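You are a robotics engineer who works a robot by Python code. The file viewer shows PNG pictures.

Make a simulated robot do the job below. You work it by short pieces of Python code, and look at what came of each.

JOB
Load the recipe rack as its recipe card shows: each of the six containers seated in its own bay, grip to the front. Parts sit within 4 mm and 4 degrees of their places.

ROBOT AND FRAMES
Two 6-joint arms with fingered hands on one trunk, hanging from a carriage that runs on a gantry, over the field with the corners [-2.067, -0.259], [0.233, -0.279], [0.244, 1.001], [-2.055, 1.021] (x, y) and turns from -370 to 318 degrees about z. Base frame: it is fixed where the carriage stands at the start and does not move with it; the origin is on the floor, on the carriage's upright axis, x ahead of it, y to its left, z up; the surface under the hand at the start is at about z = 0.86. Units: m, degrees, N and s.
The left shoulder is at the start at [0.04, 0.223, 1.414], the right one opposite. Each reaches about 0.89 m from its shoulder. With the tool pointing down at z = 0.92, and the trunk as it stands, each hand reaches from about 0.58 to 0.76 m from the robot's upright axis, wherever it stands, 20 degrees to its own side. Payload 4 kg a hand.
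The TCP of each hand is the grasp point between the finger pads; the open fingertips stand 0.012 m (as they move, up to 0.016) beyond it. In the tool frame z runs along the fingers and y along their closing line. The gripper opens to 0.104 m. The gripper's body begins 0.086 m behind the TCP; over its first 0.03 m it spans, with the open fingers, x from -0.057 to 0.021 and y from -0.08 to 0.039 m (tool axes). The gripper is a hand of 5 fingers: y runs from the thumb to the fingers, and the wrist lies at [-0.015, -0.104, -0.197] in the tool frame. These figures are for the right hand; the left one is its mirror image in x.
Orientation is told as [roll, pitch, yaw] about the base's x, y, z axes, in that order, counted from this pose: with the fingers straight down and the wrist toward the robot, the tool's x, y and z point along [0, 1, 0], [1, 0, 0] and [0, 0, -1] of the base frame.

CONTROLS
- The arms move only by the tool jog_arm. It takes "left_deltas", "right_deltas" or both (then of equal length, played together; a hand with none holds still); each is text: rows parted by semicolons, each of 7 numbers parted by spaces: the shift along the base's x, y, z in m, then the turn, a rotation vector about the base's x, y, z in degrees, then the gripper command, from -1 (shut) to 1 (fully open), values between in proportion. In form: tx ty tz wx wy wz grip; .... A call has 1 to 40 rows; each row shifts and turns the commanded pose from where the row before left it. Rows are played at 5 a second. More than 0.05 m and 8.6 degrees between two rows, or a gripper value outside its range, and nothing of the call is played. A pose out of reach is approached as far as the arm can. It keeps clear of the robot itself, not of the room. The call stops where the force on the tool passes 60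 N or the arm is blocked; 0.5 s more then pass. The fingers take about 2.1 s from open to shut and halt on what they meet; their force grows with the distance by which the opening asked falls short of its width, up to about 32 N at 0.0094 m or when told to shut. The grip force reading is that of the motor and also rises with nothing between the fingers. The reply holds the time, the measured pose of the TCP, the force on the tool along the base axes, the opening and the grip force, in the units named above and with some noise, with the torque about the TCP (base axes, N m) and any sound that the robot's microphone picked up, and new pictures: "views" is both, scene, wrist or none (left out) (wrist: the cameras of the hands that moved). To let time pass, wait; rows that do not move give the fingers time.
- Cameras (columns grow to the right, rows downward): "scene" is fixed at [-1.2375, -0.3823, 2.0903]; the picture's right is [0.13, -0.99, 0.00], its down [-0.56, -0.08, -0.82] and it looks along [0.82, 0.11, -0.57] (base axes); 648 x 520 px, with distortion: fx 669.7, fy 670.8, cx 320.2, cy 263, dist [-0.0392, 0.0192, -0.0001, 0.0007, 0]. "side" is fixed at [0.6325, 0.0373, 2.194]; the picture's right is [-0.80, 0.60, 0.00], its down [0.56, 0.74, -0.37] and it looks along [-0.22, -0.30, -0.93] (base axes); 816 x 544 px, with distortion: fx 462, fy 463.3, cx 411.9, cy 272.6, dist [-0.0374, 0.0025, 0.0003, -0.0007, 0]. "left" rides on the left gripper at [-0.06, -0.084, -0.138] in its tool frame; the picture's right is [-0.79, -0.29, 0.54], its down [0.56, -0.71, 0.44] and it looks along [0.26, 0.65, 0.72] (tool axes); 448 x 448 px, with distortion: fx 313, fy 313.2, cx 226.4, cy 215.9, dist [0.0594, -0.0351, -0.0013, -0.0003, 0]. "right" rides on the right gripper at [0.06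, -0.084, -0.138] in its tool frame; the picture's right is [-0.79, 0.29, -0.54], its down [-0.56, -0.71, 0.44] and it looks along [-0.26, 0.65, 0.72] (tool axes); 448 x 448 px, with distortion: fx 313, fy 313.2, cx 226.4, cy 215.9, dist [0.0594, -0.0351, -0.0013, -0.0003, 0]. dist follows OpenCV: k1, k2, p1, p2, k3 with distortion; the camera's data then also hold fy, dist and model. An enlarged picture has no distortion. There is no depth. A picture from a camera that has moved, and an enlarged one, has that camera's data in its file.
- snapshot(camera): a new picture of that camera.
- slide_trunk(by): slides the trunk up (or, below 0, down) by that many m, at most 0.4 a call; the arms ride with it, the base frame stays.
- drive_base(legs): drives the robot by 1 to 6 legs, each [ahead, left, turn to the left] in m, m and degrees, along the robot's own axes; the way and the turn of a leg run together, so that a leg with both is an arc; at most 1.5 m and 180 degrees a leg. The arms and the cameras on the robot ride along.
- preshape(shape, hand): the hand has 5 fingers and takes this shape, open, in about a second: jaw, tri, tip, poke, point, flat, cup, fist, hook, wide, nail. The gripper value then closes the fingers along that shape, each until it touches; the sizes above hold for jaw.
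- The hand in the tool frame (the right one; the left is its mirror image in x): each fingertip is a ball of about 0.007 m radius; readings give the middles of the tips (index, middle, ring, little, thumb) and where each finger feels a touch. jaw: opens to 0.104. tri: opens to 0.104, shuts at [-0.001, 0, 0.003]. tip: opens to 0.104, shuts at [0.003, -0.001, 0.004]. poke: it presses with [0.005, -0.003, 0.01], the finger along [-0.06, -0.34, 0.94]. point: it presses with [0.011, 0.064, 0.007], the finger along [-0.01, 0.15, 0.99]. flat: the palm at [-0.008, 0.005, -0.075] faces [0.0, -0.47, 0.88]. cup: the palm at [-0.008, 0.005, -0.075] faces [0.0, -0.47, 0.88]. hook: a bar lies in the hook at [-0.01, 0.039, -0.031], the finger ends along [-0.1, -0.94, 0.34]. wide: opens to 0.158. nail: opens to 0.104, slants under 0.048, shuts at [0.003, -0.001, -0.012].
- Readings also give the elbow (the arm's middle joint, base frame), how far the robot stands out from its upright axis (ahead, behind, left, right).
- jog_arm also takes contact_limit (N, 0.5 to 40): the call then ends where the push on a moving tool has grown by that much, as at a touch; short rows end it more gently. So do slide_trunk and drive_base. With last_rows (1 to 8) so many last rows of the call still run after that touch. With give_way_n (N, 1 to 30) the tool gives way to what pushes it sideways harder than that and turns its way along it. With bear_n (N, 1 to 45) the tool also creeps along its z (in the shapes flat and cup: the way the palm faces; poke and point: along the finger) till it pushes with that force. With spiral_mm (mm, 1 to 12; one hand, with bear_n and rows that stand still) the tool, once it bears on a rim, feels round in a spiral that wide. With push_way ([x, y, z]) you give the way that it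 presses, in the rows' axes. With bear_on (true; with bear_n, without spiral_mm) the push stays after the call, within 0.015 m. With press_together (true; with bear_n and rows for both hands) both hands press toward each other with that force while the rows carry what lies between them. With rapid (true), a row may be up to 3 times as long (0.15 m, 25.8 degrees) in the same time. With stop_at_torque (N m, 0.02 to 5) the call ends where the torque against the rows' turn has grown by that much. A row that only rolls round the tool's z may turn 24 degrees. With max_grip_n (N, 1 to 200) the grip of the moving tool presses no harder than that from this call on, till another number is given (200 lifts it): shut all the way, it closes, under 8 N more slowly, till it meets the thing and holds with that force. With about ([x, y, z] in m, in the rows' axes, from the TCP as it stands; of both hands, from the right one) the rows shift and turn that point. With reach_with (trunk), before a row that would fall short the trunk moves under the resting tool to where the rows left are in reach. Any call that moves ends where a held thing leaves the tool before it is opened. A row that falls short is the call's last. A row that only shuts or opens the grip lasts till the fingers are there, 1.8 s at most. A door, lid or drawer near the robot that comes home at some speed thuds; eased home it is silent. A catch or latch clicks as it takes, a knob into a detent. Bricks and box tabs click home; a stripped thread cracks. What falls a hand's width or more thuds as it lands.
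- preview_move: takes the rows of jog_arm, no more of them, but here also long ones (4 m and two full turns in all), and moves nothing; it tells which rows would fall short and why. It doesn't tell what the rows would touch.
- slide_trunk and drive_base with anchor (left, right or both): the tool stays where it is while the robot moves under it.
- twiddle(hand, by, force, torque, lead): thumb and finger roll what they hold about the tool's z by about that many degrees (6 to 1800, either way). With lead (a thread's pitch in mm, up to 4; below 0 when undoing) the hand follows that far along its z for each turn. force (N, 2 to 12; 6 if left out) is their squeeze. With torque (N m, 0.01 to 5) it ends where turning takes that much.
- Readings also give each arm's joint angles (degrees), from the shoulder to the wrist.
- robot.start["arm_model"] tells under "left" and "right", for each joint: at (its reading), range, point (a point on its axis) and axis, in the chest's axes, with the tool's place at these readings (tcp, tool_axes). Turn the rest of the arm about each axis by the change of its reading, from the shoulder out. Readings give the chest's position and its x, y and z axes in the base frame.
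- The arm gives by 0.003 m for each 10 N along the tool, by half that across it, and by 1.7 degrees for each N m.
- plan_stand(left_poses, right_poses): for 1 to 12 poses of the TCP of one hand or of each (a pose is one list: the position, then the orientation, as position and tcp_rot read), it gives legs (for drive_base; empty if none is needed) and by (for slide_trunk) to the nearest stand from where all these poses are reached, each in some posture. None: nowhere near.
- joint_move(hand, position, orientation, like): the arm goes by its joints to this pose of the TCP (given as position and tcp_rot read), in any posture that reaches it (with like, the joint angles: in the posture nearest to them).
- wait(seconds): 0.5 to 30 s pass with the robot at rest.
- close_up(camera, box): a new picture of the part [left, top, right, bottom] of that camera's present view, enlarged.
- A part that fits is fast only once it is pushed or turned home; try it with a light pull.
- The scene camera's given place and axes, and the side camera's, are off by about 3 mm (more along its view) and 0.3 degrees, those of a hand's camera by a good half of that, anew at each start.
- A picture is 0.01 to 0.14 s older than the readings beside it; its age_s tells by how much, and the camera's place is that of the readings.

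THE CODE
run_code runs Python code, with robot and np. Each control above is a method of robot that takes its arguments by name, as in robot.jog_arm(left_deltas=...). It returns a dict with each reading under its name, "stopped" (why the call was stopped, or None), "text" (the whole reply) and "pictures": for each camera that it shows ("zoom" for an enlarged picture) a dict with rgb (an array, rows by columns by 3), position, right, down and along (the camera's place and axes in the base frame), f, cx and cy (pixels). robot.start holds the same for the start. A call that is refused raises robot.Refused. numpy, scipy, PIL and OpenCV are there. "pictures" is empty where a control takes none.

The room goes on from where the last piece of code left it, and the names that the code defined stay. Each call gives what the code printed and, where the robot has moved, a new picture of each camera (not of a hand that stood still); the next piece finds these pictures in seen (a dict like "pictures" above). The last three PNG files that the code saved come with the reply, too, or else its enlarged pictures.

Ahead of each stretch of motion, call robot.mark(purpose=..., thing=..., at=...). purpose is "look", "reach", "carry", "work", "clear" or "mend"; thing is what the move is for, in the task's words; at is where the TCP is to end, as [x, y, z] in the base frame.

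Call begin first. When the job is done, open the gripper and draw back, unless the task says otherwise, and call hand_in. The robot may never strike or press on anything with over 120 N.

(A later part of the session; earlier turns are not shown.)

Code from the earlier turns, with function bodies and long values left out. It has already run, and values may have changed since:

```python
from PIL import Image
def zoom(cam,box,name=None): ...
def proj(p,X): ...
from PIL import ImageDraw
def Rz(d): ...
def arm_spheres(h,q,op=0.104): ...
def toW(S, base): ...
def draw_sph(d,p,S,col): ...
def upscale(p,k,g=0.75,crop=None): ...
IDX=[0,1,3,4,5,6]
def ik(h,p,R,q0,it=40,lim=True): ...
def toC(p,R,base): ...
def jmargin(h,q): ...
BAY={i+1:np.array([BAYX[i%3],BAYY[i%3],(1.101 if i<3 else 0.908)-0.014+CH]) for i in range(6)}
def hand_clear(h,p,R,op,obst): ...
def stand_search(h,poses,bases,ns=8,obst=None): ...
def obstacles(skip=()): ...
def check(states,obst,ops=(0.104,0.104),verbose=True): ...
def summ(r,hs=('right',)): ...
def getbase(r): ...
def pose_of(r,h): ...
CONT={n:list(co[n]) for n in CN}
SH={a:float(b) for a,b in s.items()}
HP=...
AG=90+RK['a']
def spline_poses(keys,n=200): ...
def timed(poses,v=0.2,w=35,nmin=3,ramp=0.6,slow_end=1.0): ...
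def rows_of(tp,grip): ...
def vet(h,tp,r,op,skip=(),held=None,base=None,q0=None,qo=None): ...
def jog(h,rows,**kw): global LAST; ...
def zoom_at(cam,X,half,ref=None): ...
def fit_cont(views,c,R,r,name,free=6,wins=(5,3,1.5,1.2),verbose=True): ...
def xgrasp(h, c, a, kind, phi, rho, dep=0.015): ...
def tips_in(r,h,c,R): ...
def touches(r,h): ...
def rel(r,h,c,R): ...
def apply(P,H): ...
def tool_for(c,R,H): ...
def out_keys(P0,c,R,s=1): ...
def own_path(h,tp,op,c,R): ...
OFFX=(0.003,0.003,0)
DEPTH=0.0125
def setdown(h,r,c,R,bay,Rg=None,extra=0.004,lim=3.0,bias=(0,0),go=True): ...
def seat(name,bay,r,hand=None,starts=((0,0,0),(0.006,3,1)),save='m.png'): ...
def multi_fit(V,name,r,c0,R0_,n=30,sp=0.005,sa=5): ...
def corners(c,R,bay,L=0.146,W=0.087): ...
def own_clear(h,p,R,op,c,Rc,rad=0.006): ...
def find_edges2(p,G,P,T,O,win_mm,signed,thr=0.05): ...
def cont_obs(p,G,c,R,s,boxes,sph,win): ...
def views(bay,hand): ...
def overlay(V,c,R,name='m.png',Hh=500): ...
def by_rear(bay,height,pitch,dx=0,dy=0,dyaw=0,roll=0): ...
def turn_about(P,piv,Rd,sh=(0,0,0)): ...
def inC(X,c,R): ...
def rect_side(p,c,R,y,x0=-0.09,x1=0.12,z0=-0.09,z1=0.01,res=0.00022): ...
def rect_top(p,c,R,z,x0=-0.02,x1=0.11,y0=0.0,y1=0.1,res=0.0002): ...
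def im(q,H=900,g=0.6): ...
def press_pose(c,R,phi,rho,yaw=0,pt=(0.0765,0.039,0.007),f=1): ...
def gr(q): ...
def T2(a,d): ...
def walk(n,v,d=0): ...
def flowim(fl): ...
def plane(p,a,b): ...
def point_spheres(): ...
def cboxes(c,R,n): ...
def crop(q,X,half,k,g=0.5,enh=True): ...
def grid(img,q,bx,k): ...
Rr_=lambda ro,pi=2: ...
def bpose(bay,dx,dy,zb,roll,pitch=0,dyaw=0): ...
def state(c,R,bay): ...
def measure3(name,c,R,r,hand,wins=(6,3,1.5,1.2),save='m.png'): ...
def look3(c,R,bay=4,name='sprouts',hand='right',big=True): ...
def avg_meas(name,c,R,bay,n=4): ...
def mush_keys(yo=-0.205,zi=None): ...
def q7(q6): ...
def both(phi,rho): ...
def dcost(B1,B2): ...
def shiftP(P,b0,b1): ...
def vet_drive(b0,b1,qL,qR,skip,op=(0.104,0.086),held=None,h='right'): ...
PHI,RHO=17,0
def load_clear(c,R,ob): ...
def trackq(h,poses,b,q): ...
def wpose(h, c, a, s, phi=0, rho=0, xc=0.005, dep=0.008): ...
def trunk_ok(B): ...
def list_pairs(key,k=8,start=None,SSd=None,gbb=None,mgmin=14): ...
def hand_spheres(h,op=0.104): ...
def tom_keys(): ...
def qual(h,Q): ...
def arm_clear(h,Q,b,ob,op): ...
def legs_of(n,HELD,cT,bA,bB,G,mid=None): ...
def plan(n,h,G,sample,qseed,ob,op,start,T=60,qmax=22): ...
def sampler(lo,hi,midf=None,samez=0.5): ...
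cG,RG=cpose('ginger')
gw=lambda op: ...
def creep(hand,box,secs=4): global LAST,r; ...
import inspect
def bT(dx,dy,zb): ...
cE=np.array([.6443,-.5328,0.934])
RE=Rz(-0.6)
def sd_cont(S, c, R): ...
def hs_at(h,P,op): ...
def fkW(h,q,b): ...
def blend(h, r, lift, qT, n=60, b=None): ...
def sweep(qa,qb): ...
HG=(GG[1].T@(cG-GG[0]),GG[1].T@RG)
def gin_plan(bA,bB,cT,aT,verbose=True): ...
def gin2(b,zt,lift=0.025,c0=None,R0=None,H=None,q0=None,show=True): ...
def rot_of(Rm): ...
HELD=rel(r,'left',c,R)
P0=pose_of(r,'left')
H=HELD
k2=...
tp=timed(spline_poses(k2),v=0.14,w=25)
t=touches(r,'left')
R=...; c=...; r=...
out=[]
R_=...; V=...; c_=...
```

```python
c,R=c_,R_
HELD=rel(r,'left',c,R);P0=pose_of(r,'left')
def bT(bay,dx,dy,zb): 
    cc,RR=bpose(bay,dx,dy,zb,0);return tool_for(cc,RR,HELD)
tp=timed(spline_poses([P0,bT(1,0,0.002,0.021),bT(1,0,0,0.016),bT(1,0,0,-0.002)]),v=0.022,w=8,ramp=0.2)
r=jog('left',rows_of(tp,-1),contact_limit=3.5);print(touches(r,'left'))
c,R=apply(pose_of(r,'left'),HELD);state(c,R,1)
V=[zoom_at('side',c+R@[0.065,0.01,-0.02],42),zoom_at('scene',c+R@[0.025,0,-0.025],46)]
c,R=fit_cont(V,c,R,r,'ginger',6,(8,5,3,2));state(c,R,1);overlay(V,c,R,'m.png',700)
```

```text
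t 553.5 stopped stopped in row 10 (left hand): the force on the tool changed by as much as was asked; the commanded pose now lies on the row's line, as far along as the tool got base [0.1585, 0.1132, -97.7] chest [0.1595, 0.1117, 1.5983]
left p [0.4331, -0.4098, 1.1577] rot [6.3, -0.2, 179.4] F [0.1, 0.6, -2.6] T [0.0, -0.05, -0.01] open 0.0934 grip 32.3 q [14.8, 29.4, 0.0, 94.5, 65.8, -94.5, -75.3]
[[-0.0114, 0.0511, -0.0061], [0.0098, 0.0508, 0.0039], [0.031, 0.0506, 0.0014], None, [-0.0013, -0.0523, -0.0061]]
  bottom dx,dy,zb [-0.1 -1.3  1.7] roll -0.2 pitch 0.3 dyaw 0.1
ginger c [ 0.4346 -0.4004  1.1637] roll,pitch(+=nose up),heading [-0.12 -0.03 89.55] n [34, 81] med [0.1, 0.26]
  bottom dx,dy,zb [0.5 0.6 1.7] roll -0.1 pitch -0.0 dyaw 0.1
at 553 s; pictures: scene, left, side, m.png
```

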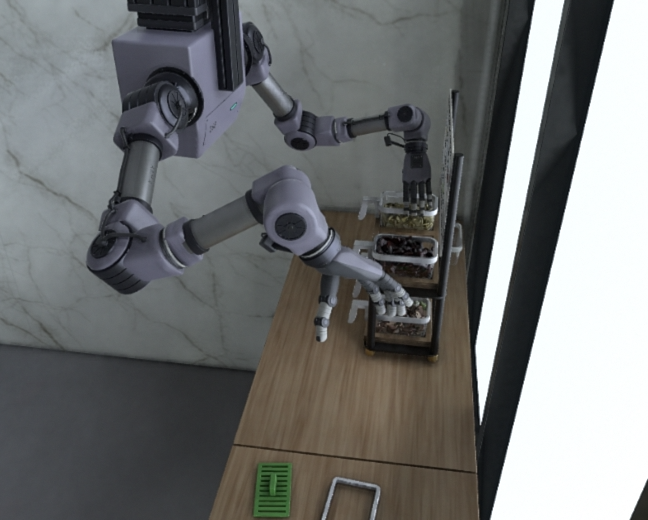

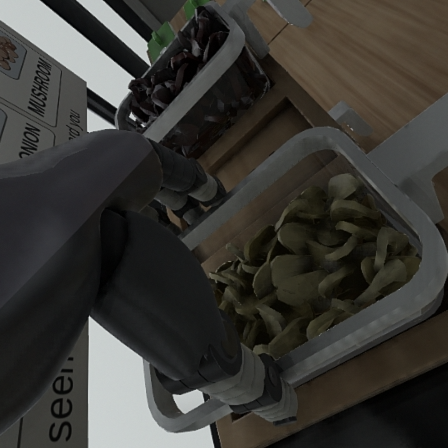

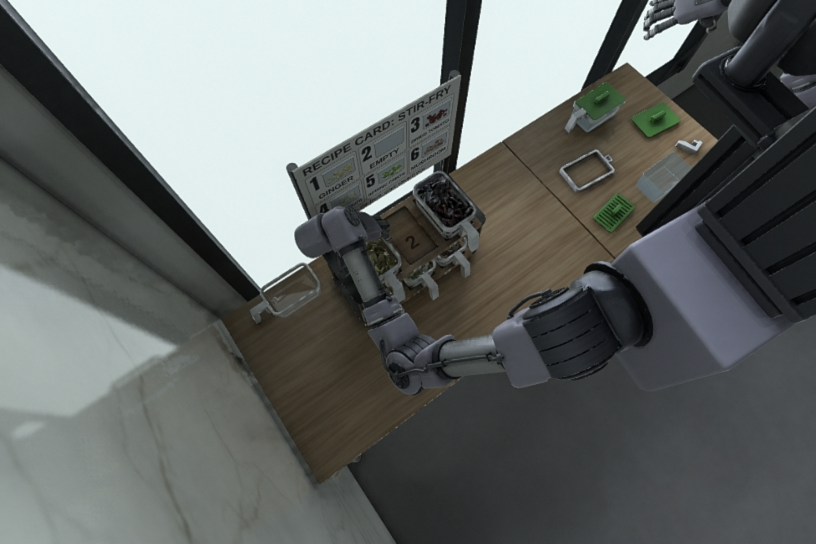

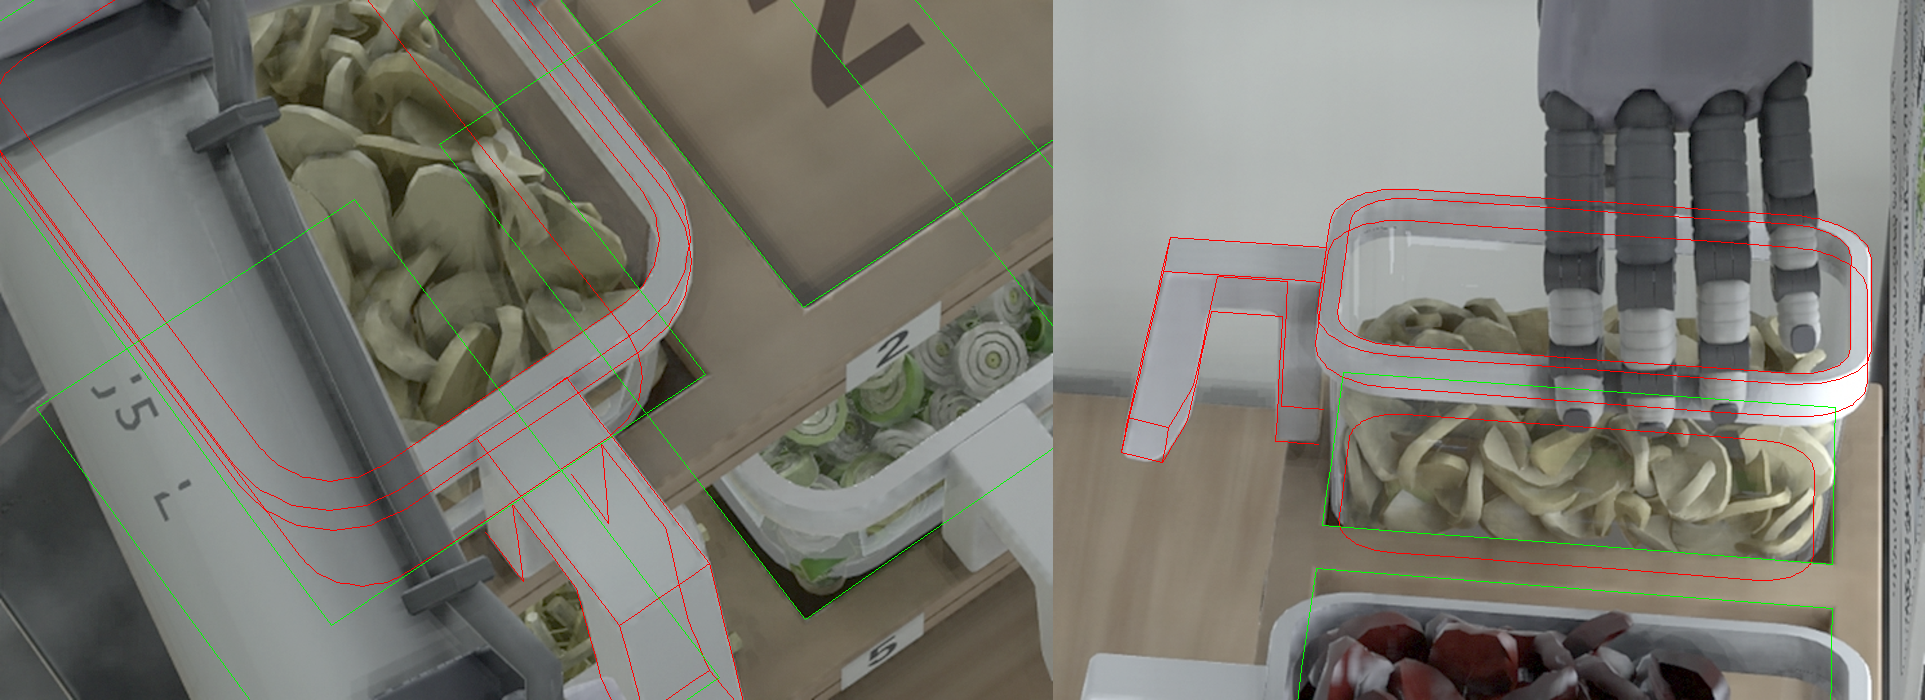

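```python
CONT['ginger']=[0.4346,-0.4004,89.55,1.162]
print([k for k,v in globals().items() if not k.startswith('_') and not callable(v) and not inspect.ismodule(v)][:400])
```

```text
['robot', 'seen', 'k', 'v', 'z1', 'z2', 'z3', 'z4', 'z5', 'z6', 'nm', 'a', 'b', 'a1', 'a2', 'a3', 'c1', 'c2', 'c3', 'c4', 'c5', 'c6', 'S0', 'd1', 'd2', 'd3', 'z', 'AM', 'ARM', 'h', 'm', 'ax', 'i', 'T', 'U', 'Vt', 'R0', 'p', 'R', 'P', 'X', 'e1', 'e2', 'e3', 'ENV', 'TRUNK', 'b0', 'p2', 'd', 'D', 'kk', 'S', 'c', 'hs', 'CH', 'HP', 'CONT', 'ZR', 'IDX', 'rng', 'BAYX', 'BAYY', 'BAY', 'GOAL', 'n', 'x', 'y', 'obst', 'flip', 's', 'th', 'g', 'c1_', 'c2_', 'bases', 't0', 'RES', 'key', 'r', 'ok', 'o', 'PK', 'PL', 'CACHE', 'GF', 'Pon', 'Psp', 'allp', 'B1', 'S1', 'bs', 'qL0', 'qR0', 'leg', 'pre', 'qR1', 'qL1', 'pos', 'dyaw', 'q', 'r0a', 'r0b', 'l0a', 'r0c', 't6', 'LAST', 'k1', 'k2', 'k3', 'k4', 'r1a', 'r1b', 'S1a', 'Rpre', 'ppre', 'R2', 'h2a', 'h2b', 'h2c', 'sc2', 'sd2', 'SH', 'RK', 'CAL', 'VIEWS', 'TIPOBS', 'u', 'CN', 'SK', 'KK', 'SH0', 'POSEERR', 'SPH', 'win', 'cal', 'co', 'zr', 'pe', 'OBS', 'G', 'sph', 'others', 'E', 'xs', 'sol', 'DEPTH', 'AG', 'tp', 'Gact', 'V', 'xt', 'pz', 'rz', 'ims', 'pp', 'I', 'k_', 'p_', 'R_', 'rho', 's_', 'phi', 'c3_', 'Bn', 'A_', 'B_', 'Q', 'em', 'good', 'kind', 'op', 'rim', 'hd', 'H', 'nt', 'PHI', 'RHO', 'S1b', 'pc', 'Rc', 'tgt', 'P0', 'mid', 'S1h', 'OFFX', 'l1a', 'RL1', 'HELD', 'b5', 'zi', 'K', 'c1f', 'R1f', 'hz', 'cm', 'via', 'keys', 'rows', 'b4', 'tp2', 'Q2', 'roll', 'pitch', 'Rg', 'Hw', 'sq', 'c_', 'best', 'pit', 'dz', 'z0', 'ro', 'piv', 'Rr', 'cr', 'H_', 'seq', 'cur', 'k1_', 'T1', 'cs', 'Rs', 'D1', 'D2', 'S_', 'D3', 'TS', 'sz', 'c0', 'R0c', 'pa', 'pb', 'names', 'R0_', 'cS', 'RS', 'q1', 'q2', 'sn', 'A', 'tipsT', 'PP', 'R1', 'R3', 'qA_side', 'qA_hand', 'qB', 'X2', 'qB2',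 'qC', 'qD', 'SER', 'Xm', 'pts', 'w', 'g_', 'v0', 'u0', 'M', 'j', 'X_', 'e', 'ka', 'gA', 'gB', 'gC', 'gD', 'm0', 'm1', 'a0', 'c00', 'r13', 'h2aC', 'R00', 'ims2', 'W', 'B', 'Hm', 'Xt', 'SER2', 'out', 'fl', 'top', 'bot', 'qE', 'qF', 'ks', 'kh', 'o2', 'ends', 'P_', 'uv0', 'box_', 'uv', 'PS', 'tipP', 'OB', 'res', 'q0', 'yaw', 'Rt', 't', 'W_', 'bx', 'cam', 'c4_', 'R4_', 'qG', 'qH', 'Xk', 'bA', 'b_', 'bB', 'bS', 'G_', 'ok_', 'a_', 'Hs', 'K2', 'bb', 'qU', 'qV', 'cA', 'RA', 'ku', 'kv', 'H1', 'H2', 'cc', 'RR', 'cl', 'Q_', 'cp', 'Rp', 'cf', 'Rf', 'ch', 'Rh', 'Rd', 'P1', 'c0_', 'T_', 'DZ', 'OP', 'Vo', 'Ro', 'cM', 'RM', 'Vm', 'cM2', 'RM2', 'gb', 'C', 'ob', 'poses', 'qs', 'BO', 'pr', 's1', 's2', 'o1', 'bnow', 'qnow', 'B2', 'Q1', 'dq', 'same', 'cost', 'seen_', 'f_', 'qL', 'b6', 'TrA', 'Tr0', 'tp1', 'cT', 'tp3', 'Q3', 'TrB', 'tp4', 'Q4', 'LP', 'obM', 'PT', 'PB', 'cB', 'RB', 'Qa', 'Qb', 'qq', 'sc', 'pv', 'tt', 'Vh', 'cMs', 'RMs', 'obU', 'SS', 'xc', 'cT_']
at 553 s; pictures: none, as the robot has not moved
```

```python
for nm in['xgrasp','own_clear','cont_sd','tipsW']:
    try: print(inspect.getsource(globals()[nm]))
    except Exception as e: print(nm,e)
print(SH);print(HP)
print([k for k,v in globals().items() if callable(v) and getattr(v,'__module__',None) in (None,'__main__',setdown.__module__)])
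for nm in ['HELD','Hw','Hm','Hs','H1','H2','H_']:
    try: print(nm,globals()[nm])
    except: pass
print(OFFX,PHI,RHO,DEPTH)
```

```text
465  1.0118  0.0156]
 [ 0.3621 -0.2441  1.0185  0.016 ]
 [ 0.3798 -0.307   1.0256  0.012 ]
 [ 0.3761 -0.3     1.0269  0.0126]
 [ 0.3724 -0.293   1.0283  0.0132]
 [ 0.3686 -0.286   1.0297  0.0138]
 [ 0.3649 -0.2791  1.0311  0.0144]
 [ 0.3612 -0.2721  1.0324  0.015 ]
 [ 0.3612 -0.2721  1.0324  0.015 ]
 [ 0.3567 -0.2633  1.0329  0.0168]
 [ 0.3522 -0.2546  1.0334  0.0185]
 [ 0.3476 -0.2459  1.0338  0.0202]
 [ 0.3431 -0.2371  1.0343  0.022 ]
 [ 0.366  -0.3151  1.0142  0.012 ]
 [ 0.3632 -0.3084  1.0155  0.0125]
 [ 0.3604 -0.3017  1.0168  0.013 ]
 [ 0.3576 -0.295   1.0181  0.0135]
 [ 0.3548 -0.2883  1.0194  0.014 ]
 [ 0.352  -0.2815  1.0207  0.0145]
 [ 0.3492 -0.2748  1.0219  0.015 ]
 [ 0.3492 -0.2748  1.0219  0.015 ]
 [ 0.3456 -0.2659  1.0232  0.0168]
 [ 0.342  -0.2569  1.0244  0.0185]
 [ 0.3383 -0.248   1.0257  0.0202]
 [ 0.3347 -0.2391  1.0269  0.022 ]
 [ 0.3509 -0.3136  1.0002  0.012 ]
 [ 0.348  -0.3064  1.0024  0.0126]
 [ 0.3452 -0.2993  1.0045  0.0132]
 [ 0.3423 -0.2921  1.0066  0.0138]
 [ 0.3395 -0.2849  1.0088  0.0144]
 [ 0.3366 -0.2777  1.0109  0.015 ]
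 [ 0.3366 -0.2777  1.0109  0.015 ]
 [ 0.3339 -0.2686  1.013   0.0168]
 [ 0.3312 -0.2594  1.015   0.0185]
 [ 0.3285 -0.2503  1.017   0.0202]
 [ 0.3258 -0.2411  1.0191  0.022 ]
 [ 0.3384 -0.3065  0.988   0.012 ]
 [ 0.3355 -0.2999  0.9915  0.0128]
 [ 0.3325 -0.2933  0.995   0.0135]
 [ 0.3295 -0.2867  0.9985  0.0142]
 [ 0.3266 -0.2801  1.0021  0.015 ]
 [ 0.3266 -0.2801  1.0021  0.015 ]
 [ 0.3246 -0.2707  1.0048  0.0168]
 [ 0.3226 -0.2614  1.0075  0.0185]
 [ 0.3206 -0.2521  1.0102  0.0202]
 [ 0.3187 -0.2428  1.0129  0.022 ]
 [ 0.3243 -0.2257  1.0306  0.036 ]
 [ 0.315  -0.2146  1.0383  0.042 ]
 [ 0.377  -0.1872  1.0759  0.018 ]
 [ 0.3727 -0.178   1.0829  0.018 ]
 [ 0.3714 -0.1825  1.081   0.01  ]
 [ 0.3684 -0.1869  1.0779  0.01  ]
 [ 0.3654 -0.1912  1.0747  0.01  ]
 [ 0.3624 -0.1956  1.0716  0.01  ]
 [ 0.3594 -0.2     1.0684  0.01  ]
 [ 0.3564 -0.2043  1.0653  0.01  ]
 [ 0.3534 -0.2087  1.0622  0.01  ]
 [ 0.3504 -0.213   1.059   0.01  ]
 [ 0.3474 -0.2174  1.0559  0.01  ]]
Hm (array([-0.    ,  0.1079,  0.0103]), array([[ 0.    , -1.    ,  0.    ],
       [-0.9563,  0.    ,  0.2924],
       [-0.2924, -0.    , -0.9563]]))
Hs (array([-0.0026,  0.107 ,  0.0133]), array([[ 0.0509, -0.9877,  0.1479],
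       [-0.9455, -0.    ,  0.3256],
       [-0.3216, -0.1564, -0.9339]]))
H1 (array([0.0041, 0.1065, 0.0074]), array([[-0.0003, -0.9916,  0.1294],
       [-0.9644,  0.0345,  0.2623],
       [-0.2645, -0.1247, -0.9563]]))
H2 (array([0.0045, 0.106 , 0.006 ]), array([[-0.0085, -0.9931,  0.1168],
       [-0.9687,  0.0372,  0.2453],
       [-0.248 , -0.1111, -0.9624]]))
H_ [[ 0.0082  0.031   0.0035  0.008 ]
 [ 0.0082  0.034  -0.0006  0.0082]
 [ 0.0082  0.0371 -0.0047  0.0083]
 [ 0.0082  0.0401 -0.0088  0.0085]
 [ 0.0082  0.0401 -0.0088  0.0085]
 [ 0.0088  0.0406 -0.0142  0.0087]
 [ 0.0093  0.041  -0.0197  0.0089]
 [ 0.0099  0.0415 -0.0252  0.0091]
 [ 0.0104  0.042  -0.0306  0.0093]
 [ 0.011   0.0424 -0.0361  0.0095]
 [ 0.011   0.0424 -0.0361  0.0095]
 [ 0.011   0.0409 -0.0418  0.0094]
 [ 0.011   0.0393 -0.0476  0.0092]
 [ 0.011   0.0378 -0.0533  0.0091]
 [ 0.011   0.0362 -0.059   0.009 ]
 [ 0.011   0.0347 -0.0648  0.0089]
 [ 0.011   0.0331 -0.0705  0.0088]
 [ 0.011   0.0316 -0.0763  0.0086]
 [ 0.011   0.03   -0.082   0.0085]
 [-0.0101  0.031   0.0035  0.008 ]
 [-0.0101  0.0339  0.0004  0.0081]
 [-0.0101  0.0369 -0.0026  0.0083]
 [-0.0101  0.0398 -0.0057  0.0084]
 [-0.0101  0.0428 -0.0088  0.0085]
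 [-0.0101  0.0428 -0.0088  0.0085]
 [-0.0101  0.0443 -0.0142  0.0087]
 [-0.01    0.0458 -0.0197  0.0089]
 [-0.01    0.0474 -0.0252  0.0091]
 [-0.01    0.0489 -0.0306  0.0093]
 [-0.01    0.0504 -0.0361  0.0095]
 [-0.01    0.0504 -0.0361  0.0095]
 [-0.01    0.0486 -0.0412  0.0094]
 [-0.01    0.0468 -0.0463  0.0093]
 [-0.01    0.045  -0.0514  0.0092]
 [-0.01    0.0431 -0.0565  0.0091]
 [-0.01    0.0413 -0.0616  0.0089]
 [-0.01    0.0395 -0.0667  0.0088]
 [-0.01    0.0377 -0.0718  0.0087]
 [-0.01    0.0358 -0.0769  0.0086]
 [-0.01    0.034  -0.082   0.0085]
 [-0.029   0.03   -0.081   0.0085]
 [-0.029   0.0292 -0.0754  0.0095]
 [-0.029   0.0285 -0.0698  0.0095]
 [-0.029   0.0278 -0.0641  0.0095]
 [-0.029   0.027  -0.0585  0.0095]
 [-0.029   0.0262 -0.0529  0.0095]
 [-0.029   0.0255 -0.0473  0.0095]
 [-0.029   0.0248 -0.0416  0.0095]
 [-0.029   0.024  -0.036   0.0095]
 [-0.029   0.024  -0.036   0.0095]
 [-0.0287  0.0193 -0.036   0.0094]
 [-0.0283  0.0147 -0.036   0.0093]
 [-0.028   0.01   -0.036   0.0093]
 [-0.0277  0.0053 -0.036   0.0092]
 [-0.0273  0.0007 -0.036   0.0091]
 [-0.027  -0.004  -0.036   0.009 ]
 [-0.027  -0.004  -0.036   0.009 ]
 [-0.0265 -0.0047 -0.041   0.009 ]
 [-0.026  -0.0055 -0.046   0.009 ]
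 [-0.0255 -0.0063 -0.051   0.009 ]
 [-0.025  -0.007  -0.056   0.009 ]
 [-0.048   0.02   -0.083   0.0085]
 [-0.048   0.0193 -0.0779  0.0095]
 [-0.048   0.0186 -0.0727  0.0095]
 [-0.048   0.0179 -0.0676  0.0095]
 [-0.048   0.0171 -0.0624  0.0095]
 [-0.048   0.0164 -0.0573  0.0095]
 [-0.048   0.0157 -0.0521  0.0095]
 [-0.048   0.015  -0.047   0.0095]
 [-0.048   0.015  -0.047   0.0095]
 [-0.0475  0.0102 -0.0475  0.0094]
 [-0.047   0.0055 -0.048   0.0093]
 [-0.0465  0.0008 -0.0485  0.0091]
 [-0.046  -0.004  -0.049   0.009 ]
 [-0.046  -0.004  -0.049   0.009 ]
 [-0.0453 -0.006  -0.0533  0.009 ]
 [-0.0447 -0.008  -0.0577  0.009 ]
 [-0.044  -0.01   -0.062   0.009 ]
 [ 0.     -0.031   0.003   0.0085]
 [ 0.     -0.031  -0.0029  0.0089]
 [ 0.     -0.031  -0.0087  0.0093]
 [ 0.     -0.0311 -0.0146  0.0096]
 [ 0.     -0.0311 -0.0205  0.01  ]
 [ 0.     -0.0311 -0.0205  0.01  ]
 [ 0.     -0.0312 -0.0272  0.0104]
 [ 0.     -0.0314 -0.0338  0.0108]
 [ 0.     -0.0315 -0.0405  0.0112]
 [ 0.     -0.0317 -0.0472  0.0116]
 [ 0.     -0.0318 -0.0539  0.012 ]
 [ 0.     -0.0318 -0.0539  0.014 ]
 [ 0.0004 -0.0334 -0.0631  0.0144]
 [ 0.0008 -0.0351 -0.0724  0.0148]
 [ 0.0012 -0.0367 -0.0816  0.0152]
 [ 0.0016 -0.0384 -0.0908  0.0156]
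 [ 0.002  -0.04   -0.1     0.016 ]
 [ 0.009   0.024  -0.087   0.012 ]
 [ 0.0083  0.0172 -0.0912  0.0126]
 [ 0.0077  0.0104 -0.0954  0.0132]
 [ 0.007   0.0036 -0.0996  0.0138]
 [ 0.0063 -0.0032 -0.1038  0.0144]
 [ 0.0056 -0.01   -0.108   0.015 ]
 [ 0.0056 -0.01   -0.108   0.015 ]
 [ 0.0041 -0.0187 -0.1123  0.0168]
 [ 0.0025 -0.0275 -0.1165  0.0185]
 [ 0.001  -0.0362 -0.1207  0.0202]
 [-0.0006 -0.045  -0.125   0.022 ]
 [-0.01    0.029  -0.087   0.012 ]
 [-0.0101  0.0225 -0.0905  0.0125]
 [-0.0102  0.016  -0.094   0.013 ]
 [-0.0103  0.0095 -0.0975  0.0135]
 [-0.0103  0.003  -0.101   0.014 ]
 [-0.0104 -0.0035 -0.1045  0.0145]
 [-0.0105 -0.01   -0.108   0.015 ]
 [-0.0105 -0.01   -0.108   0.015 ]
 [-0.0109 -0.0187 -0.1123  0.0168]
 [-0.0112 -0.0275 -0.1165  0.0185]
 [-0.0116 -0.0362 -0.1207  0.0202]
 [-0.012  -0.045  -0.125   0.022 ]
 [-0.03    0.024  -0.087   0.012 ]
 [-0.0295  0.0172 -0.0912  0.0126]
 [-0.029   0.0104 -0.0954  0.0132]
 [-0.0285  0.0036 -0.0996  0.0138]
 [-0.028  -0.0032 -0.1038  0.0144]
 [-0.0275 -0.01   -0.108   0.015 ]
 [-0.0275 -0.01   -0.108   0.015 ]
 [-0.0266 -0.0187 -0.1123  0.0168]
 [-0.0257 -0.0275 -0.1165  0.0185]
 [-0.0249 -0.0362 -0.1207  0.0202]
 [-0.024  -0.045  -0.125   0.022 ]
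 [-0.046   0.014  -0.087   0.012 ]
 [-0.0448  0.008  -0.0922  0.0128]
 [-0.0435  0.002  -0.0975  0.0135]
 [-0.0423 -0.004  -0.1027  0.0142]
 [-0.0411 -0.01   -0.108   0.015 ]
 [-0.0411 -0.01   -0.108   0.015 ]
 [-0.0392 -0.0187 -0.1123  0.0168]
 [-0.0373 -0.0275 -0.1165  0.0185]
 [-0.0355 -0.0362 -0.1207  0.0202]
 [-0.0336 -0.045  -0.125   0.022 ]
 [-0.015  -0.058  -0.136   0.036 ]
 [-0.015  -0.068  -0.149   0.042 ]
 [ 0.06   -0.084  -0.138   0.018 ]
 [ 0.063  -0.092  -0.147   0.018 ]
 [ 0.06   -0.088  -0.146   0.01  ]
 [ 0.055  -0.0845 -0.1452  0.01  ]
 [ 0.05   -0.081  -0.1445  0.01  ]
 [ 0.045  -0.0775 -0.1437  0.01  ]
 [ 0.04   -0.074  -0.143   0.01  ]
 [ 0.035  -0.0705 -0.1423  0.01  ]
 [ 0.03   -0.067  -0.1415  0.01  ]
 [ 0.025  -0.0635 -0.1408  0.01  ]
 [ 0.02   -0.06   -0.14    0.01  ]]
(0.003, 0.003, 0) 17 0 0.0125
at 553 s; pictures: none, as the robot has not moved
```

```python
b=getbase(r);q=np.array(r['left_joint angles'])
D,p,_=arm_spheres('left',q,0.105)
ims=[]
Wp=toW(D['wr'],b);print(np.round(Wp,3))
for cam,half in(('side',75),('scene',75)):
    v=zoom_at(cam,Wp[:,:3].mean(0)-[0,0,0.03],half);qq,I=upscale(v,600/v['rgb'].shape[0],g=0.6);d=ImageDraw.Draw(I)
    try: draw_sph(d,qq,np.vstack([Wp,toW(D['fo'],b)]))
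    except Exception as e: print(e)
    ims.append(np.array(I)[:600])
Image.fromarray(np.hstack(ims)).save('m.png')
ob=obstacles(('empty',))
for phi in(-5,-10,-14,-18):
  for rho in(-10,0,10):
    G=xgrasp('left',cE,RE,'X',phi,rho,0.012-0.055*np.tan(np.radians(phi)))
    row=[]
    for bb in([.16,.11,-97.7,1.598],[.25,.1,-97.7,1.598],[.3,.12,-97.7,1.55],[.3,.1,-80,1.55]):
        bb=np.array(bb);qq,e=ik('left',*toC(*G,bb),q)
        ck=check([(bb,qq,None)],ob,(0.06,0.1),False);row.append((round(e,3),ck['left arm'][:2],ck['left jm'][0]))
    print(phi,rho,row)
```

```text
[[ 0.483 -0.38   1.397  0.056]
 [ 0.505 -0.389  1.381  0.056]
 [ 0.527 -0.398  1.365  0.056]
 [ 0.549 -0.408  1.349  0.056]
 [ 0.545 -0.403  1.362  0.056]
 [ 0.522 -0.406  1.332  0.052]]
draw_sph() missing 1 required positional argument: 'col'
draw_sph() missing 1 required positional argument: 'col'
-5 -10 [(np.float64(0.212), (0.053, 'card'), 32.449), (np.float64(0.173), (0.077, 'wall'), 30.928), (np.float64(0.149), (0.054, 'wall'), 26.396), (np.float64(0.167), (0.05, 'wall'), 28.992)]
-5 0 [(np.float64(0.196), (0.064, 'card'), 35.204), (np.float64(0.156), (0.072, 'wall'), 35.204), (np.float64(0.129), (0.047, 'wall'), 31.524), (np.float64(0.146), (0.044, 'wall'), 31.274)]
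-5 10 [(np.float64(0.183), (0.078, 'card'), 35.204), (np.float64(0.141), (0.066, 'wall'), 35.204), (np.float64(0.112), (0.04, 'wall'), 35.204), (np.float64(0.126), (0.037, 'wall'), 32.253)]
-10 -10 [(np.float64(0.203), (0.042, 'card'), 34.757), (np.float64(0.165), (0.073, 'p4'), 33.166), (np.float64(0.14), (0.065, 'wall'), 28.487), (np.float64(0.161), (0.06, 'wall'), 29.216)]
-10 0 [(np.float64(0.186), (0.053, 'card'), 35.204), (np.float64(0.147), (0.081, 'wall'), 35.204), (np.float64(0.12), (0.058, 'wall'), 33.71), (np.float64(0.139), (0.054, 'wall'), 30.007)]
-10 10 [(np.float64(0.173), (0.067, 'card'), 35.204), (np.float64(0.131), (0.075, 'wall'), 35.204), (np.float64(0.102), (0.05, 'wall'), 35.204), (np.float64(0.119), (0.048, 'wall'), 30.953)]
-14 -10 [(np.float64(0.197), (0.033, 'card'), 35.204), (np.float64(0.159), (0.063, 'p4'), 34.975), (np.float64(0.134), (0.073, 'wall'), 30.174), (np.float64(0.156), (0.069, 'wall'), 28.225)]
-14 0 [(np.float64(0.179), (0.044, 'card'), 35.204), (np.float64(0.14), (0.072, 'p4'), 35.204), (np.float64(0.113), (0.067, 'wall'), 35.204), (np.float64(0.134), (0.063, 'wall'), 28.969)]
-14 10 [(np.float64(0.165), (0.057, 'card'), 35.204), (np.float64(0.123), (0.083, 'wall'), 35.204), (np.float64(0.094), (0.059, 'wall'), 35.204), (np.float64(0.114), (0.057, 'wall'), 29.882)]
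-18 -10 [(np.float64(0.19), (0.025, 'card'), 35.204), (np.float64(0.153), (0.053, 'p4'), 35.204), (np.float64(0.129), (0.071, 'p4'), 31.87), (np.float64(0.152), (0.078, 'wall'), 27.219)]
-18 0 [(np.float64(0.173), (0.035, 'card'), 35.204), (np.float64(0.133), (0.061, 'p4'), 35.204), (np.float64(0.107), (0.077, 'wall'), 35.204), (np.float64(0.129), (0.073, 'wall'), 27.913)]
-18 10 [(np.float64(0.158), (0.048, 'card'), 35.204), (np.float64(0.116), (0.073, 'p4'), 35.204), (np.float64(0.087), (0.069, 'wall'), 35.204), (np.float64(0.109), (0.066, 'wall'), 28.789)]
at 553 s; pictures: m.png
```

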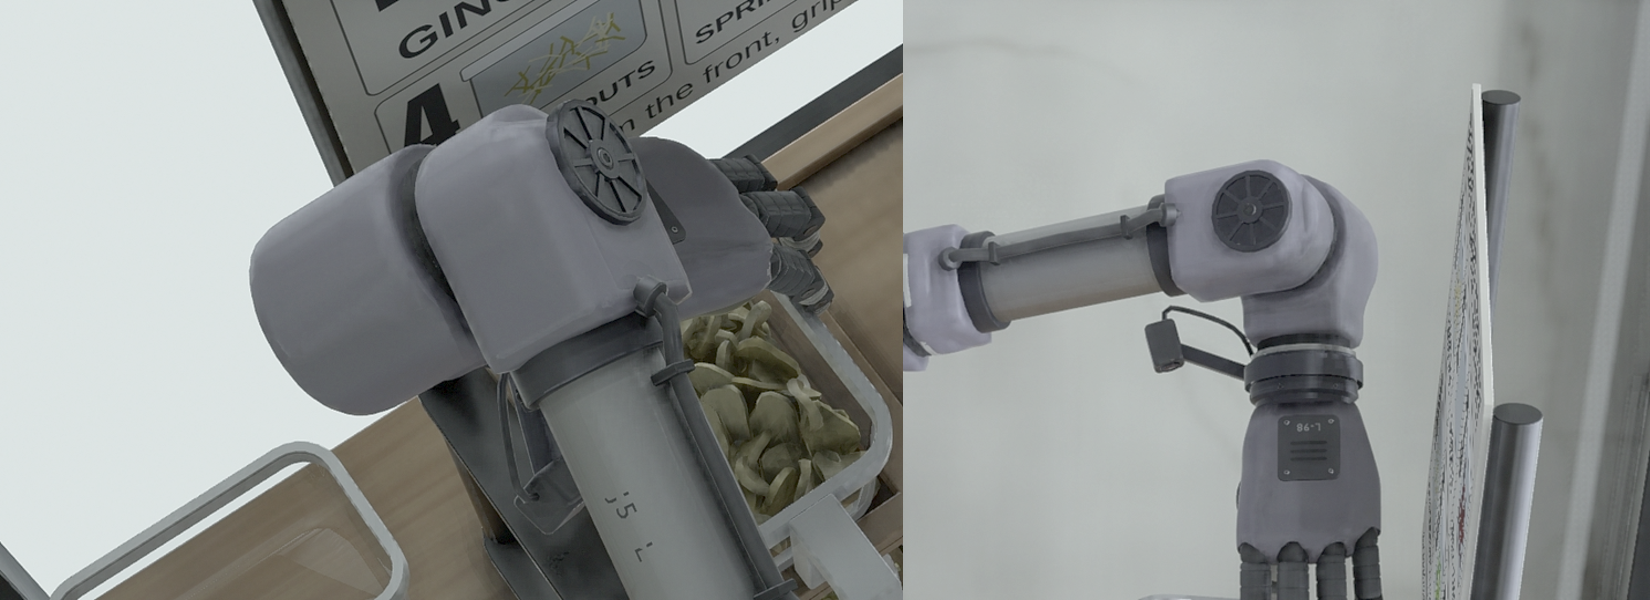

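```python
import time
ob=obstacles(('empty',));qRi=np.array(r['right_joint angles'])
def scanG(G,q0,Bs,op=0.066,top=4):
    out=[]
    for bb in Bs:
        qq,e=ik('left',*toC(*G,bb),q0,it=25)
        if e>1e-3 or jmargin('left',qq)<12: continue
        ck=check([(bb,qq,qRi)],ob,(op,0.126),False)
        m=min(ck['left arm'][0],ck['right hand'][0]-0.03,ck['body'][0]-0.03)
        out.append((m,bb,qq,ck))
    out.sort(key=lambda x:-x[0]);return out
Bs=[np.array([x,y,a,z]) for x in(.22,) for y in(-.1,-.05,0,.05) for a in(-90,-100,-110,-120) for z in(1.45,1.53,1.6)]
t0=time.time()
for phi in(-8,-12,-16):
  for rho in(0,12,24):
    G=xgrasp('left',cE,RE,'X',phi,rho,0.012-0.055*np.tan(np.radians(phi)))
    o=scanG(G,q,Bs);print(phi,rho,len(o))
    for m,bb,qq,ck in o[:2]: print('    ',bb,np.round(qq[IDX]),ck['left arm'][:2],ck['left hand'][:2],ck['right hand'][:2],ck['body'][:2])
print(time.time()-t0)
```

```text
-8 0 10
     [   0.22   -0.1  -120.      1.45] [ -49.   77.   62.  145.  -55. -127.] (-0.016, 'wall') (0.035, 'wall') (0.271, 'lidbox') (0.121, 'tomato1')
     [   0.22   -0.1  -120.      1.53] [ -17.   57.   40.  110.  -69. -127.] (-0.016, 'wall') (0.035, 'wall') (0.284, 'window') (0.2, 'tomato1')
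-8 12 16
     [   0.22   -0.1  -120.      1.53] [ -31.   60.   50.  129.  -55. -139.] (-0.016, 'wall') (0.032, 'wall') (0.284, 'window') (0.2, 'tomato1')
     [   0.22   -0.05 -110.      1.53] [   9.   50.   33.   90.  -71. -135.] (-0.016, 'wall') (0.032, 'wall') (0.216, 'window') (0.215, 'tomato1')
-8 24 18
     [   0.22   -0.1  -120.      1.53] [ -38.   60.   51.  147.  -49. -159.] (-0.015, 'wall') (0.029, 'wall') (0.284, 'window') (0.2, 'tomato1')
     [   0.22   -0.05 -120.      1.53] [ -23.   58.   41.  133.  -56. -153.] (-0.016, 'wall') (0.029, 'wall') (0.334, 'window') (0.211, 'tomato1')
-12 0 12
     [   0.22   -0.1  -100.      1.53] [  18.   40.   40.   64.  -80. -119.] (-0.002, 'wall') (0.043, 'table') (0.059, 'window') (0.203, 'tomato1')
     [   0.22   -0.1  -120.      1.53] [ -24.   58.   50.  110.  -62. -120.] (-0.002, 'wall') (0.043, 'table') (0.284, 'window') (0.2, 'tomato1')
-12 12 18
     [   0.22   -0.05 -120.      1.45] [ -50.   79.   64.  149.  -44. -135.] (-0.001, 'wall') (0.041, 'table') (0.286, 'lidbox') (0.139, 'tomato1')
     [   0.22   -0.1  -120.      1.53] [ -36.   61.   58.  127.  -47. -134.] (-0.002, 'wall') (0.041, 'table') (0.284, 'window') (0.2, 'tomato1')
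-12 24 23
     [   0.22   -0.1  -110.      1.6 ] [   3.   45.   25.  104.  -58. -159.] (-0.001, 'wall') (0.038, 'wall') (0.166, 'window') (0.223, 'card')
     [   0.22   -0.1  -120.      1.53] [ -42.   61.   58.  146.  -41. -156.] (-0.001, 'wall') (0.038, 'wall') (0.284, 'window') (0.2, 'tomato1')
-16 0 15
     [   0.22   -0.05 -110.      1.53] [  18.   45.   29.   69.  -74. -122.] (0.013, 'wall') (0.038, 'table') (0.216, 'window') (0.215, 'tomato1')
     [   0.22   -0.05 -120.      1.53] [  -7.   54.   39.   93.  -67. -119.] (0.013, 'wall') (0.038, 'table') (0.334, 'window') (0.211, 'tomato1')
-16 12 22
     [   0.22   -0.1  -120.      1.6 ] [ -11.   48.   31.  106.  -54. -142.] (0.015, 'wall') (0.036, 'table') (0.284, 'window') (0.208, 'card')
     [   0.22   -0.1  -110.      1.6 ] [   4.   43.   32.   85.  -58. -137.] (0.014, 'wall') (0.036, 'table') (0.166, 'window') (0.223, 'card')
-16 24 26
     [   0.22   -0.1  -120.      1.6 ] [ -20.   49.   37.  124.  -47. -159.] (0.013, 'wall') (0.034, 'table') (0.284, 'window') (0.208, 'card')
     [   0.22   -0.1  -100.      1.6 ] [   9.   38.   36.   81.  -56. -147.] (0.012, 'wall') (0.034, 'table') (0.059, 'window') (0.244, 'card')
11.508064270019531
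at 553 s; pictures: none, as the robot has not moved
```

```python
ob=obstacles(('empty',))
def gridB(xs,ys,hs_,zs): return np.array([[x,y,a,z] for x in xs for y in ys for a in hs_ for z in zs],float)
BP=gridB([.12,.17,.22],[-.15,-.1,-.05,0,.05,.1],[-80,-90,-100,-110,-120,-130],[1.46,1.53,1.6])
BQ=gridB(np.arange(-.35,.24,.07),np.arange(-.05,.42,.07),[-80,-95,-110,-125,-140],[1.54,1.61])
def best_of(res,B,k=3,mgmin=15,sgn=-1):
    ok=np.where((res['mg']>mgmin)&(res['sc']>0.03)&(res['Qs'][:,5]*sgn>15))[0] if len(res['bi']) else []
    if len(ok)==0: print('     none');return
    sc=np.minimum(res['cl'][ok],0.04)+np.minimum(res['mg'][ok],35)/2000
    for i in ok[np.argsort(-sc)][:k]: print('    ',B[res['bi'][i]],np.round(res['Qs'][i][IDX]),'mg %.0f cl %.3f'%(res['mg'][i],res['cl'][i]),'n',len(ok))
t0=time.time()
for phi,rho in[(3,0),(10,0),(18,0),(10,-15),(10,15)]:
    G=xgrasp('left',cE,RE,'T',phi,rho,0.012);Gp=xgrasp('left',BAY[2],Rz(AG),'T',phi,rho,0.012)
    print(phi,rho,'hand',hand_clear('left',*G,0.066,ob),hand_clear('left',*Gp,0.066,ob))
    print('  pick');best_of(stand_search('left',[G,(G[0]+[0,0,0.04],G[1])],BP,5,ob),BP)
    print('  place');best_of(stand_search('left',[(Gp[0]+[0,0.02,0.06],Gp[1]),Gp],BQ,4,ob),BQ)
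print(time.time()-t0)
```

```text
3 0 hand (0.045, 'window') (0.0342, 'card')
  pick
     [   0.22   -0.15 -120.      1.6 ] [-32.  35.  67.   6. -56. 128.] mg 26 cl 0.025 n 122
     [   0.22   -0.05 -120.      1.53] [-26.  45.  72.  17. -66. 123.] mg 31 cl 0.021 n 122
     [   0.22   -0.1  -120.      1.53] [-37.  47.  81.  17. -65. 131.] mg 18 cl 0.027 n 122
  place
     none
10 0 hand (0.0431, 'table') (0.0408, 'tomato0')
  pick
     [   0.22   -0.1  -120.      1.6 ] [-23.  38.  58.  18. -52. 116.] mg 34 cl 0.041 n 111
     [   0.22   -0.05 -110.      1.46] [-17.  49.  83.  24. -77. 112.] mg 37 cl 0.039 n 111
     [   0.22   -0.1  -110.      1.53] [-20.  41.  76.  17. -68. 112.] mg 40 cl 0.039 n 111
  place
     none
18 0 hand (0.0325, 'table') (0.0419, 'tomato0')
  pick
     [   0.12   -0.15 -100.      1.53] [ -5.  43.  57.  29. -58.  86.] mg 52 cl 0.061 n 93
     [   0.12   -0.15 -100.      1.46] [-19.  55.  77.  39. -64.  97.] mg 37 cl 0.062 n 93
     [   0.12   -0.1  -100.      1.46] [ -2.  48.  65.  32. -69.  87.] mg 42 cl 0.061 n 93
  place
     none
10 -15 hand (0.0081, 'window') (0.0417, 'upp')
  pick
     [   0.12   -0.15 -110.      1.53] [-13.  46.  56.  26. -67.  90.] mg 43 cl 0.042 n 76
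     [   0.12   -0.1  -110.      1.46] [-13.  54.  64.  33. -76.  90.] mg 37 cl 0.041 n 76
     [   0.17   -0.15 -110.      1.53] [-18.  44.  68.  24. -73.  97.] mg 38 cl 0.040 n 76
  place
     [   0.21    0.37 -140.      1.61] [ -11.   74.   89.  103.  -89. -141.] mg 15 cl 0.100 n 1
10 15 hand (0.0408, 'table') (0.0261, 'tomato0')
  pick
     [   0.22   -0.1  -110.      1.6 ] [-17.  32.  59.   1. -42. 125.] mg 42 cl 0.040 n 139
     [   0.22   -0.05 -120.      1.6 ] [-20.  36.  53.   8. -38. 130.] mg 36 cl 0.044 n 139
     [   0.22   -0.05 -110.      1.53] [-18.  40.  72.   9. -55. 123.] mg 41 cl 0.039 n 139
  place
     none
4.3874499797821045
at 553 s; pictures: none, as the robot has not moved
```

```python
ims=[]
v=zoom_at('side',np.array([0.86,-0.52,0.86]),45);qq,I=upscale(v,1.3,g=0.6);d=ImageDraw.Draw(I)
for x in(0.86,0.87,0.88,0.89,0.90):
    u=proj(qq,np.array([[x,-0.58,0.86],[x,-0.52,0.86]]));d.line([tuple(u[0]),tuple(u[1])],fill=(255,0,0));d.text(tuple(u[1]),'%.2f'%x,fill=(255,255,0))
ims.append(np.array(I)[:700,:950])
v=zoom_at('side',Wp[:,:3].mean(0)-[0,0,0.0],65);qq,I=upscale(v,1.3,g=0.6);d=ImageDraw.Draw(I);draw_sph(d,qq,Wp,(0,255,0))
ims.append(np.array(I)[:700,:1000])
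Image.fromarray(np.hstack(ims)).save('m.png')
v=zoom_at('scene',np.array([0.87,0.2,0.0]),70);qq,I=upscale(v,1.4,g=0.6);d=ImageDraw.Draw(I)
for x in(0.84,0.87,0.90,0.93):
    u=proj(qq,np.array([[x,0.1,0.0],[x,0.25,0.0]]));d.line([tuple(u[0]),tuple(u[1])],fill=(255,0,0));d.text(tuple(u[1]),'%.2f'%x,fill=(255,255,0))
I.save('s.png')
```

```text
at 553 s; pictures: m.png, s.png
```

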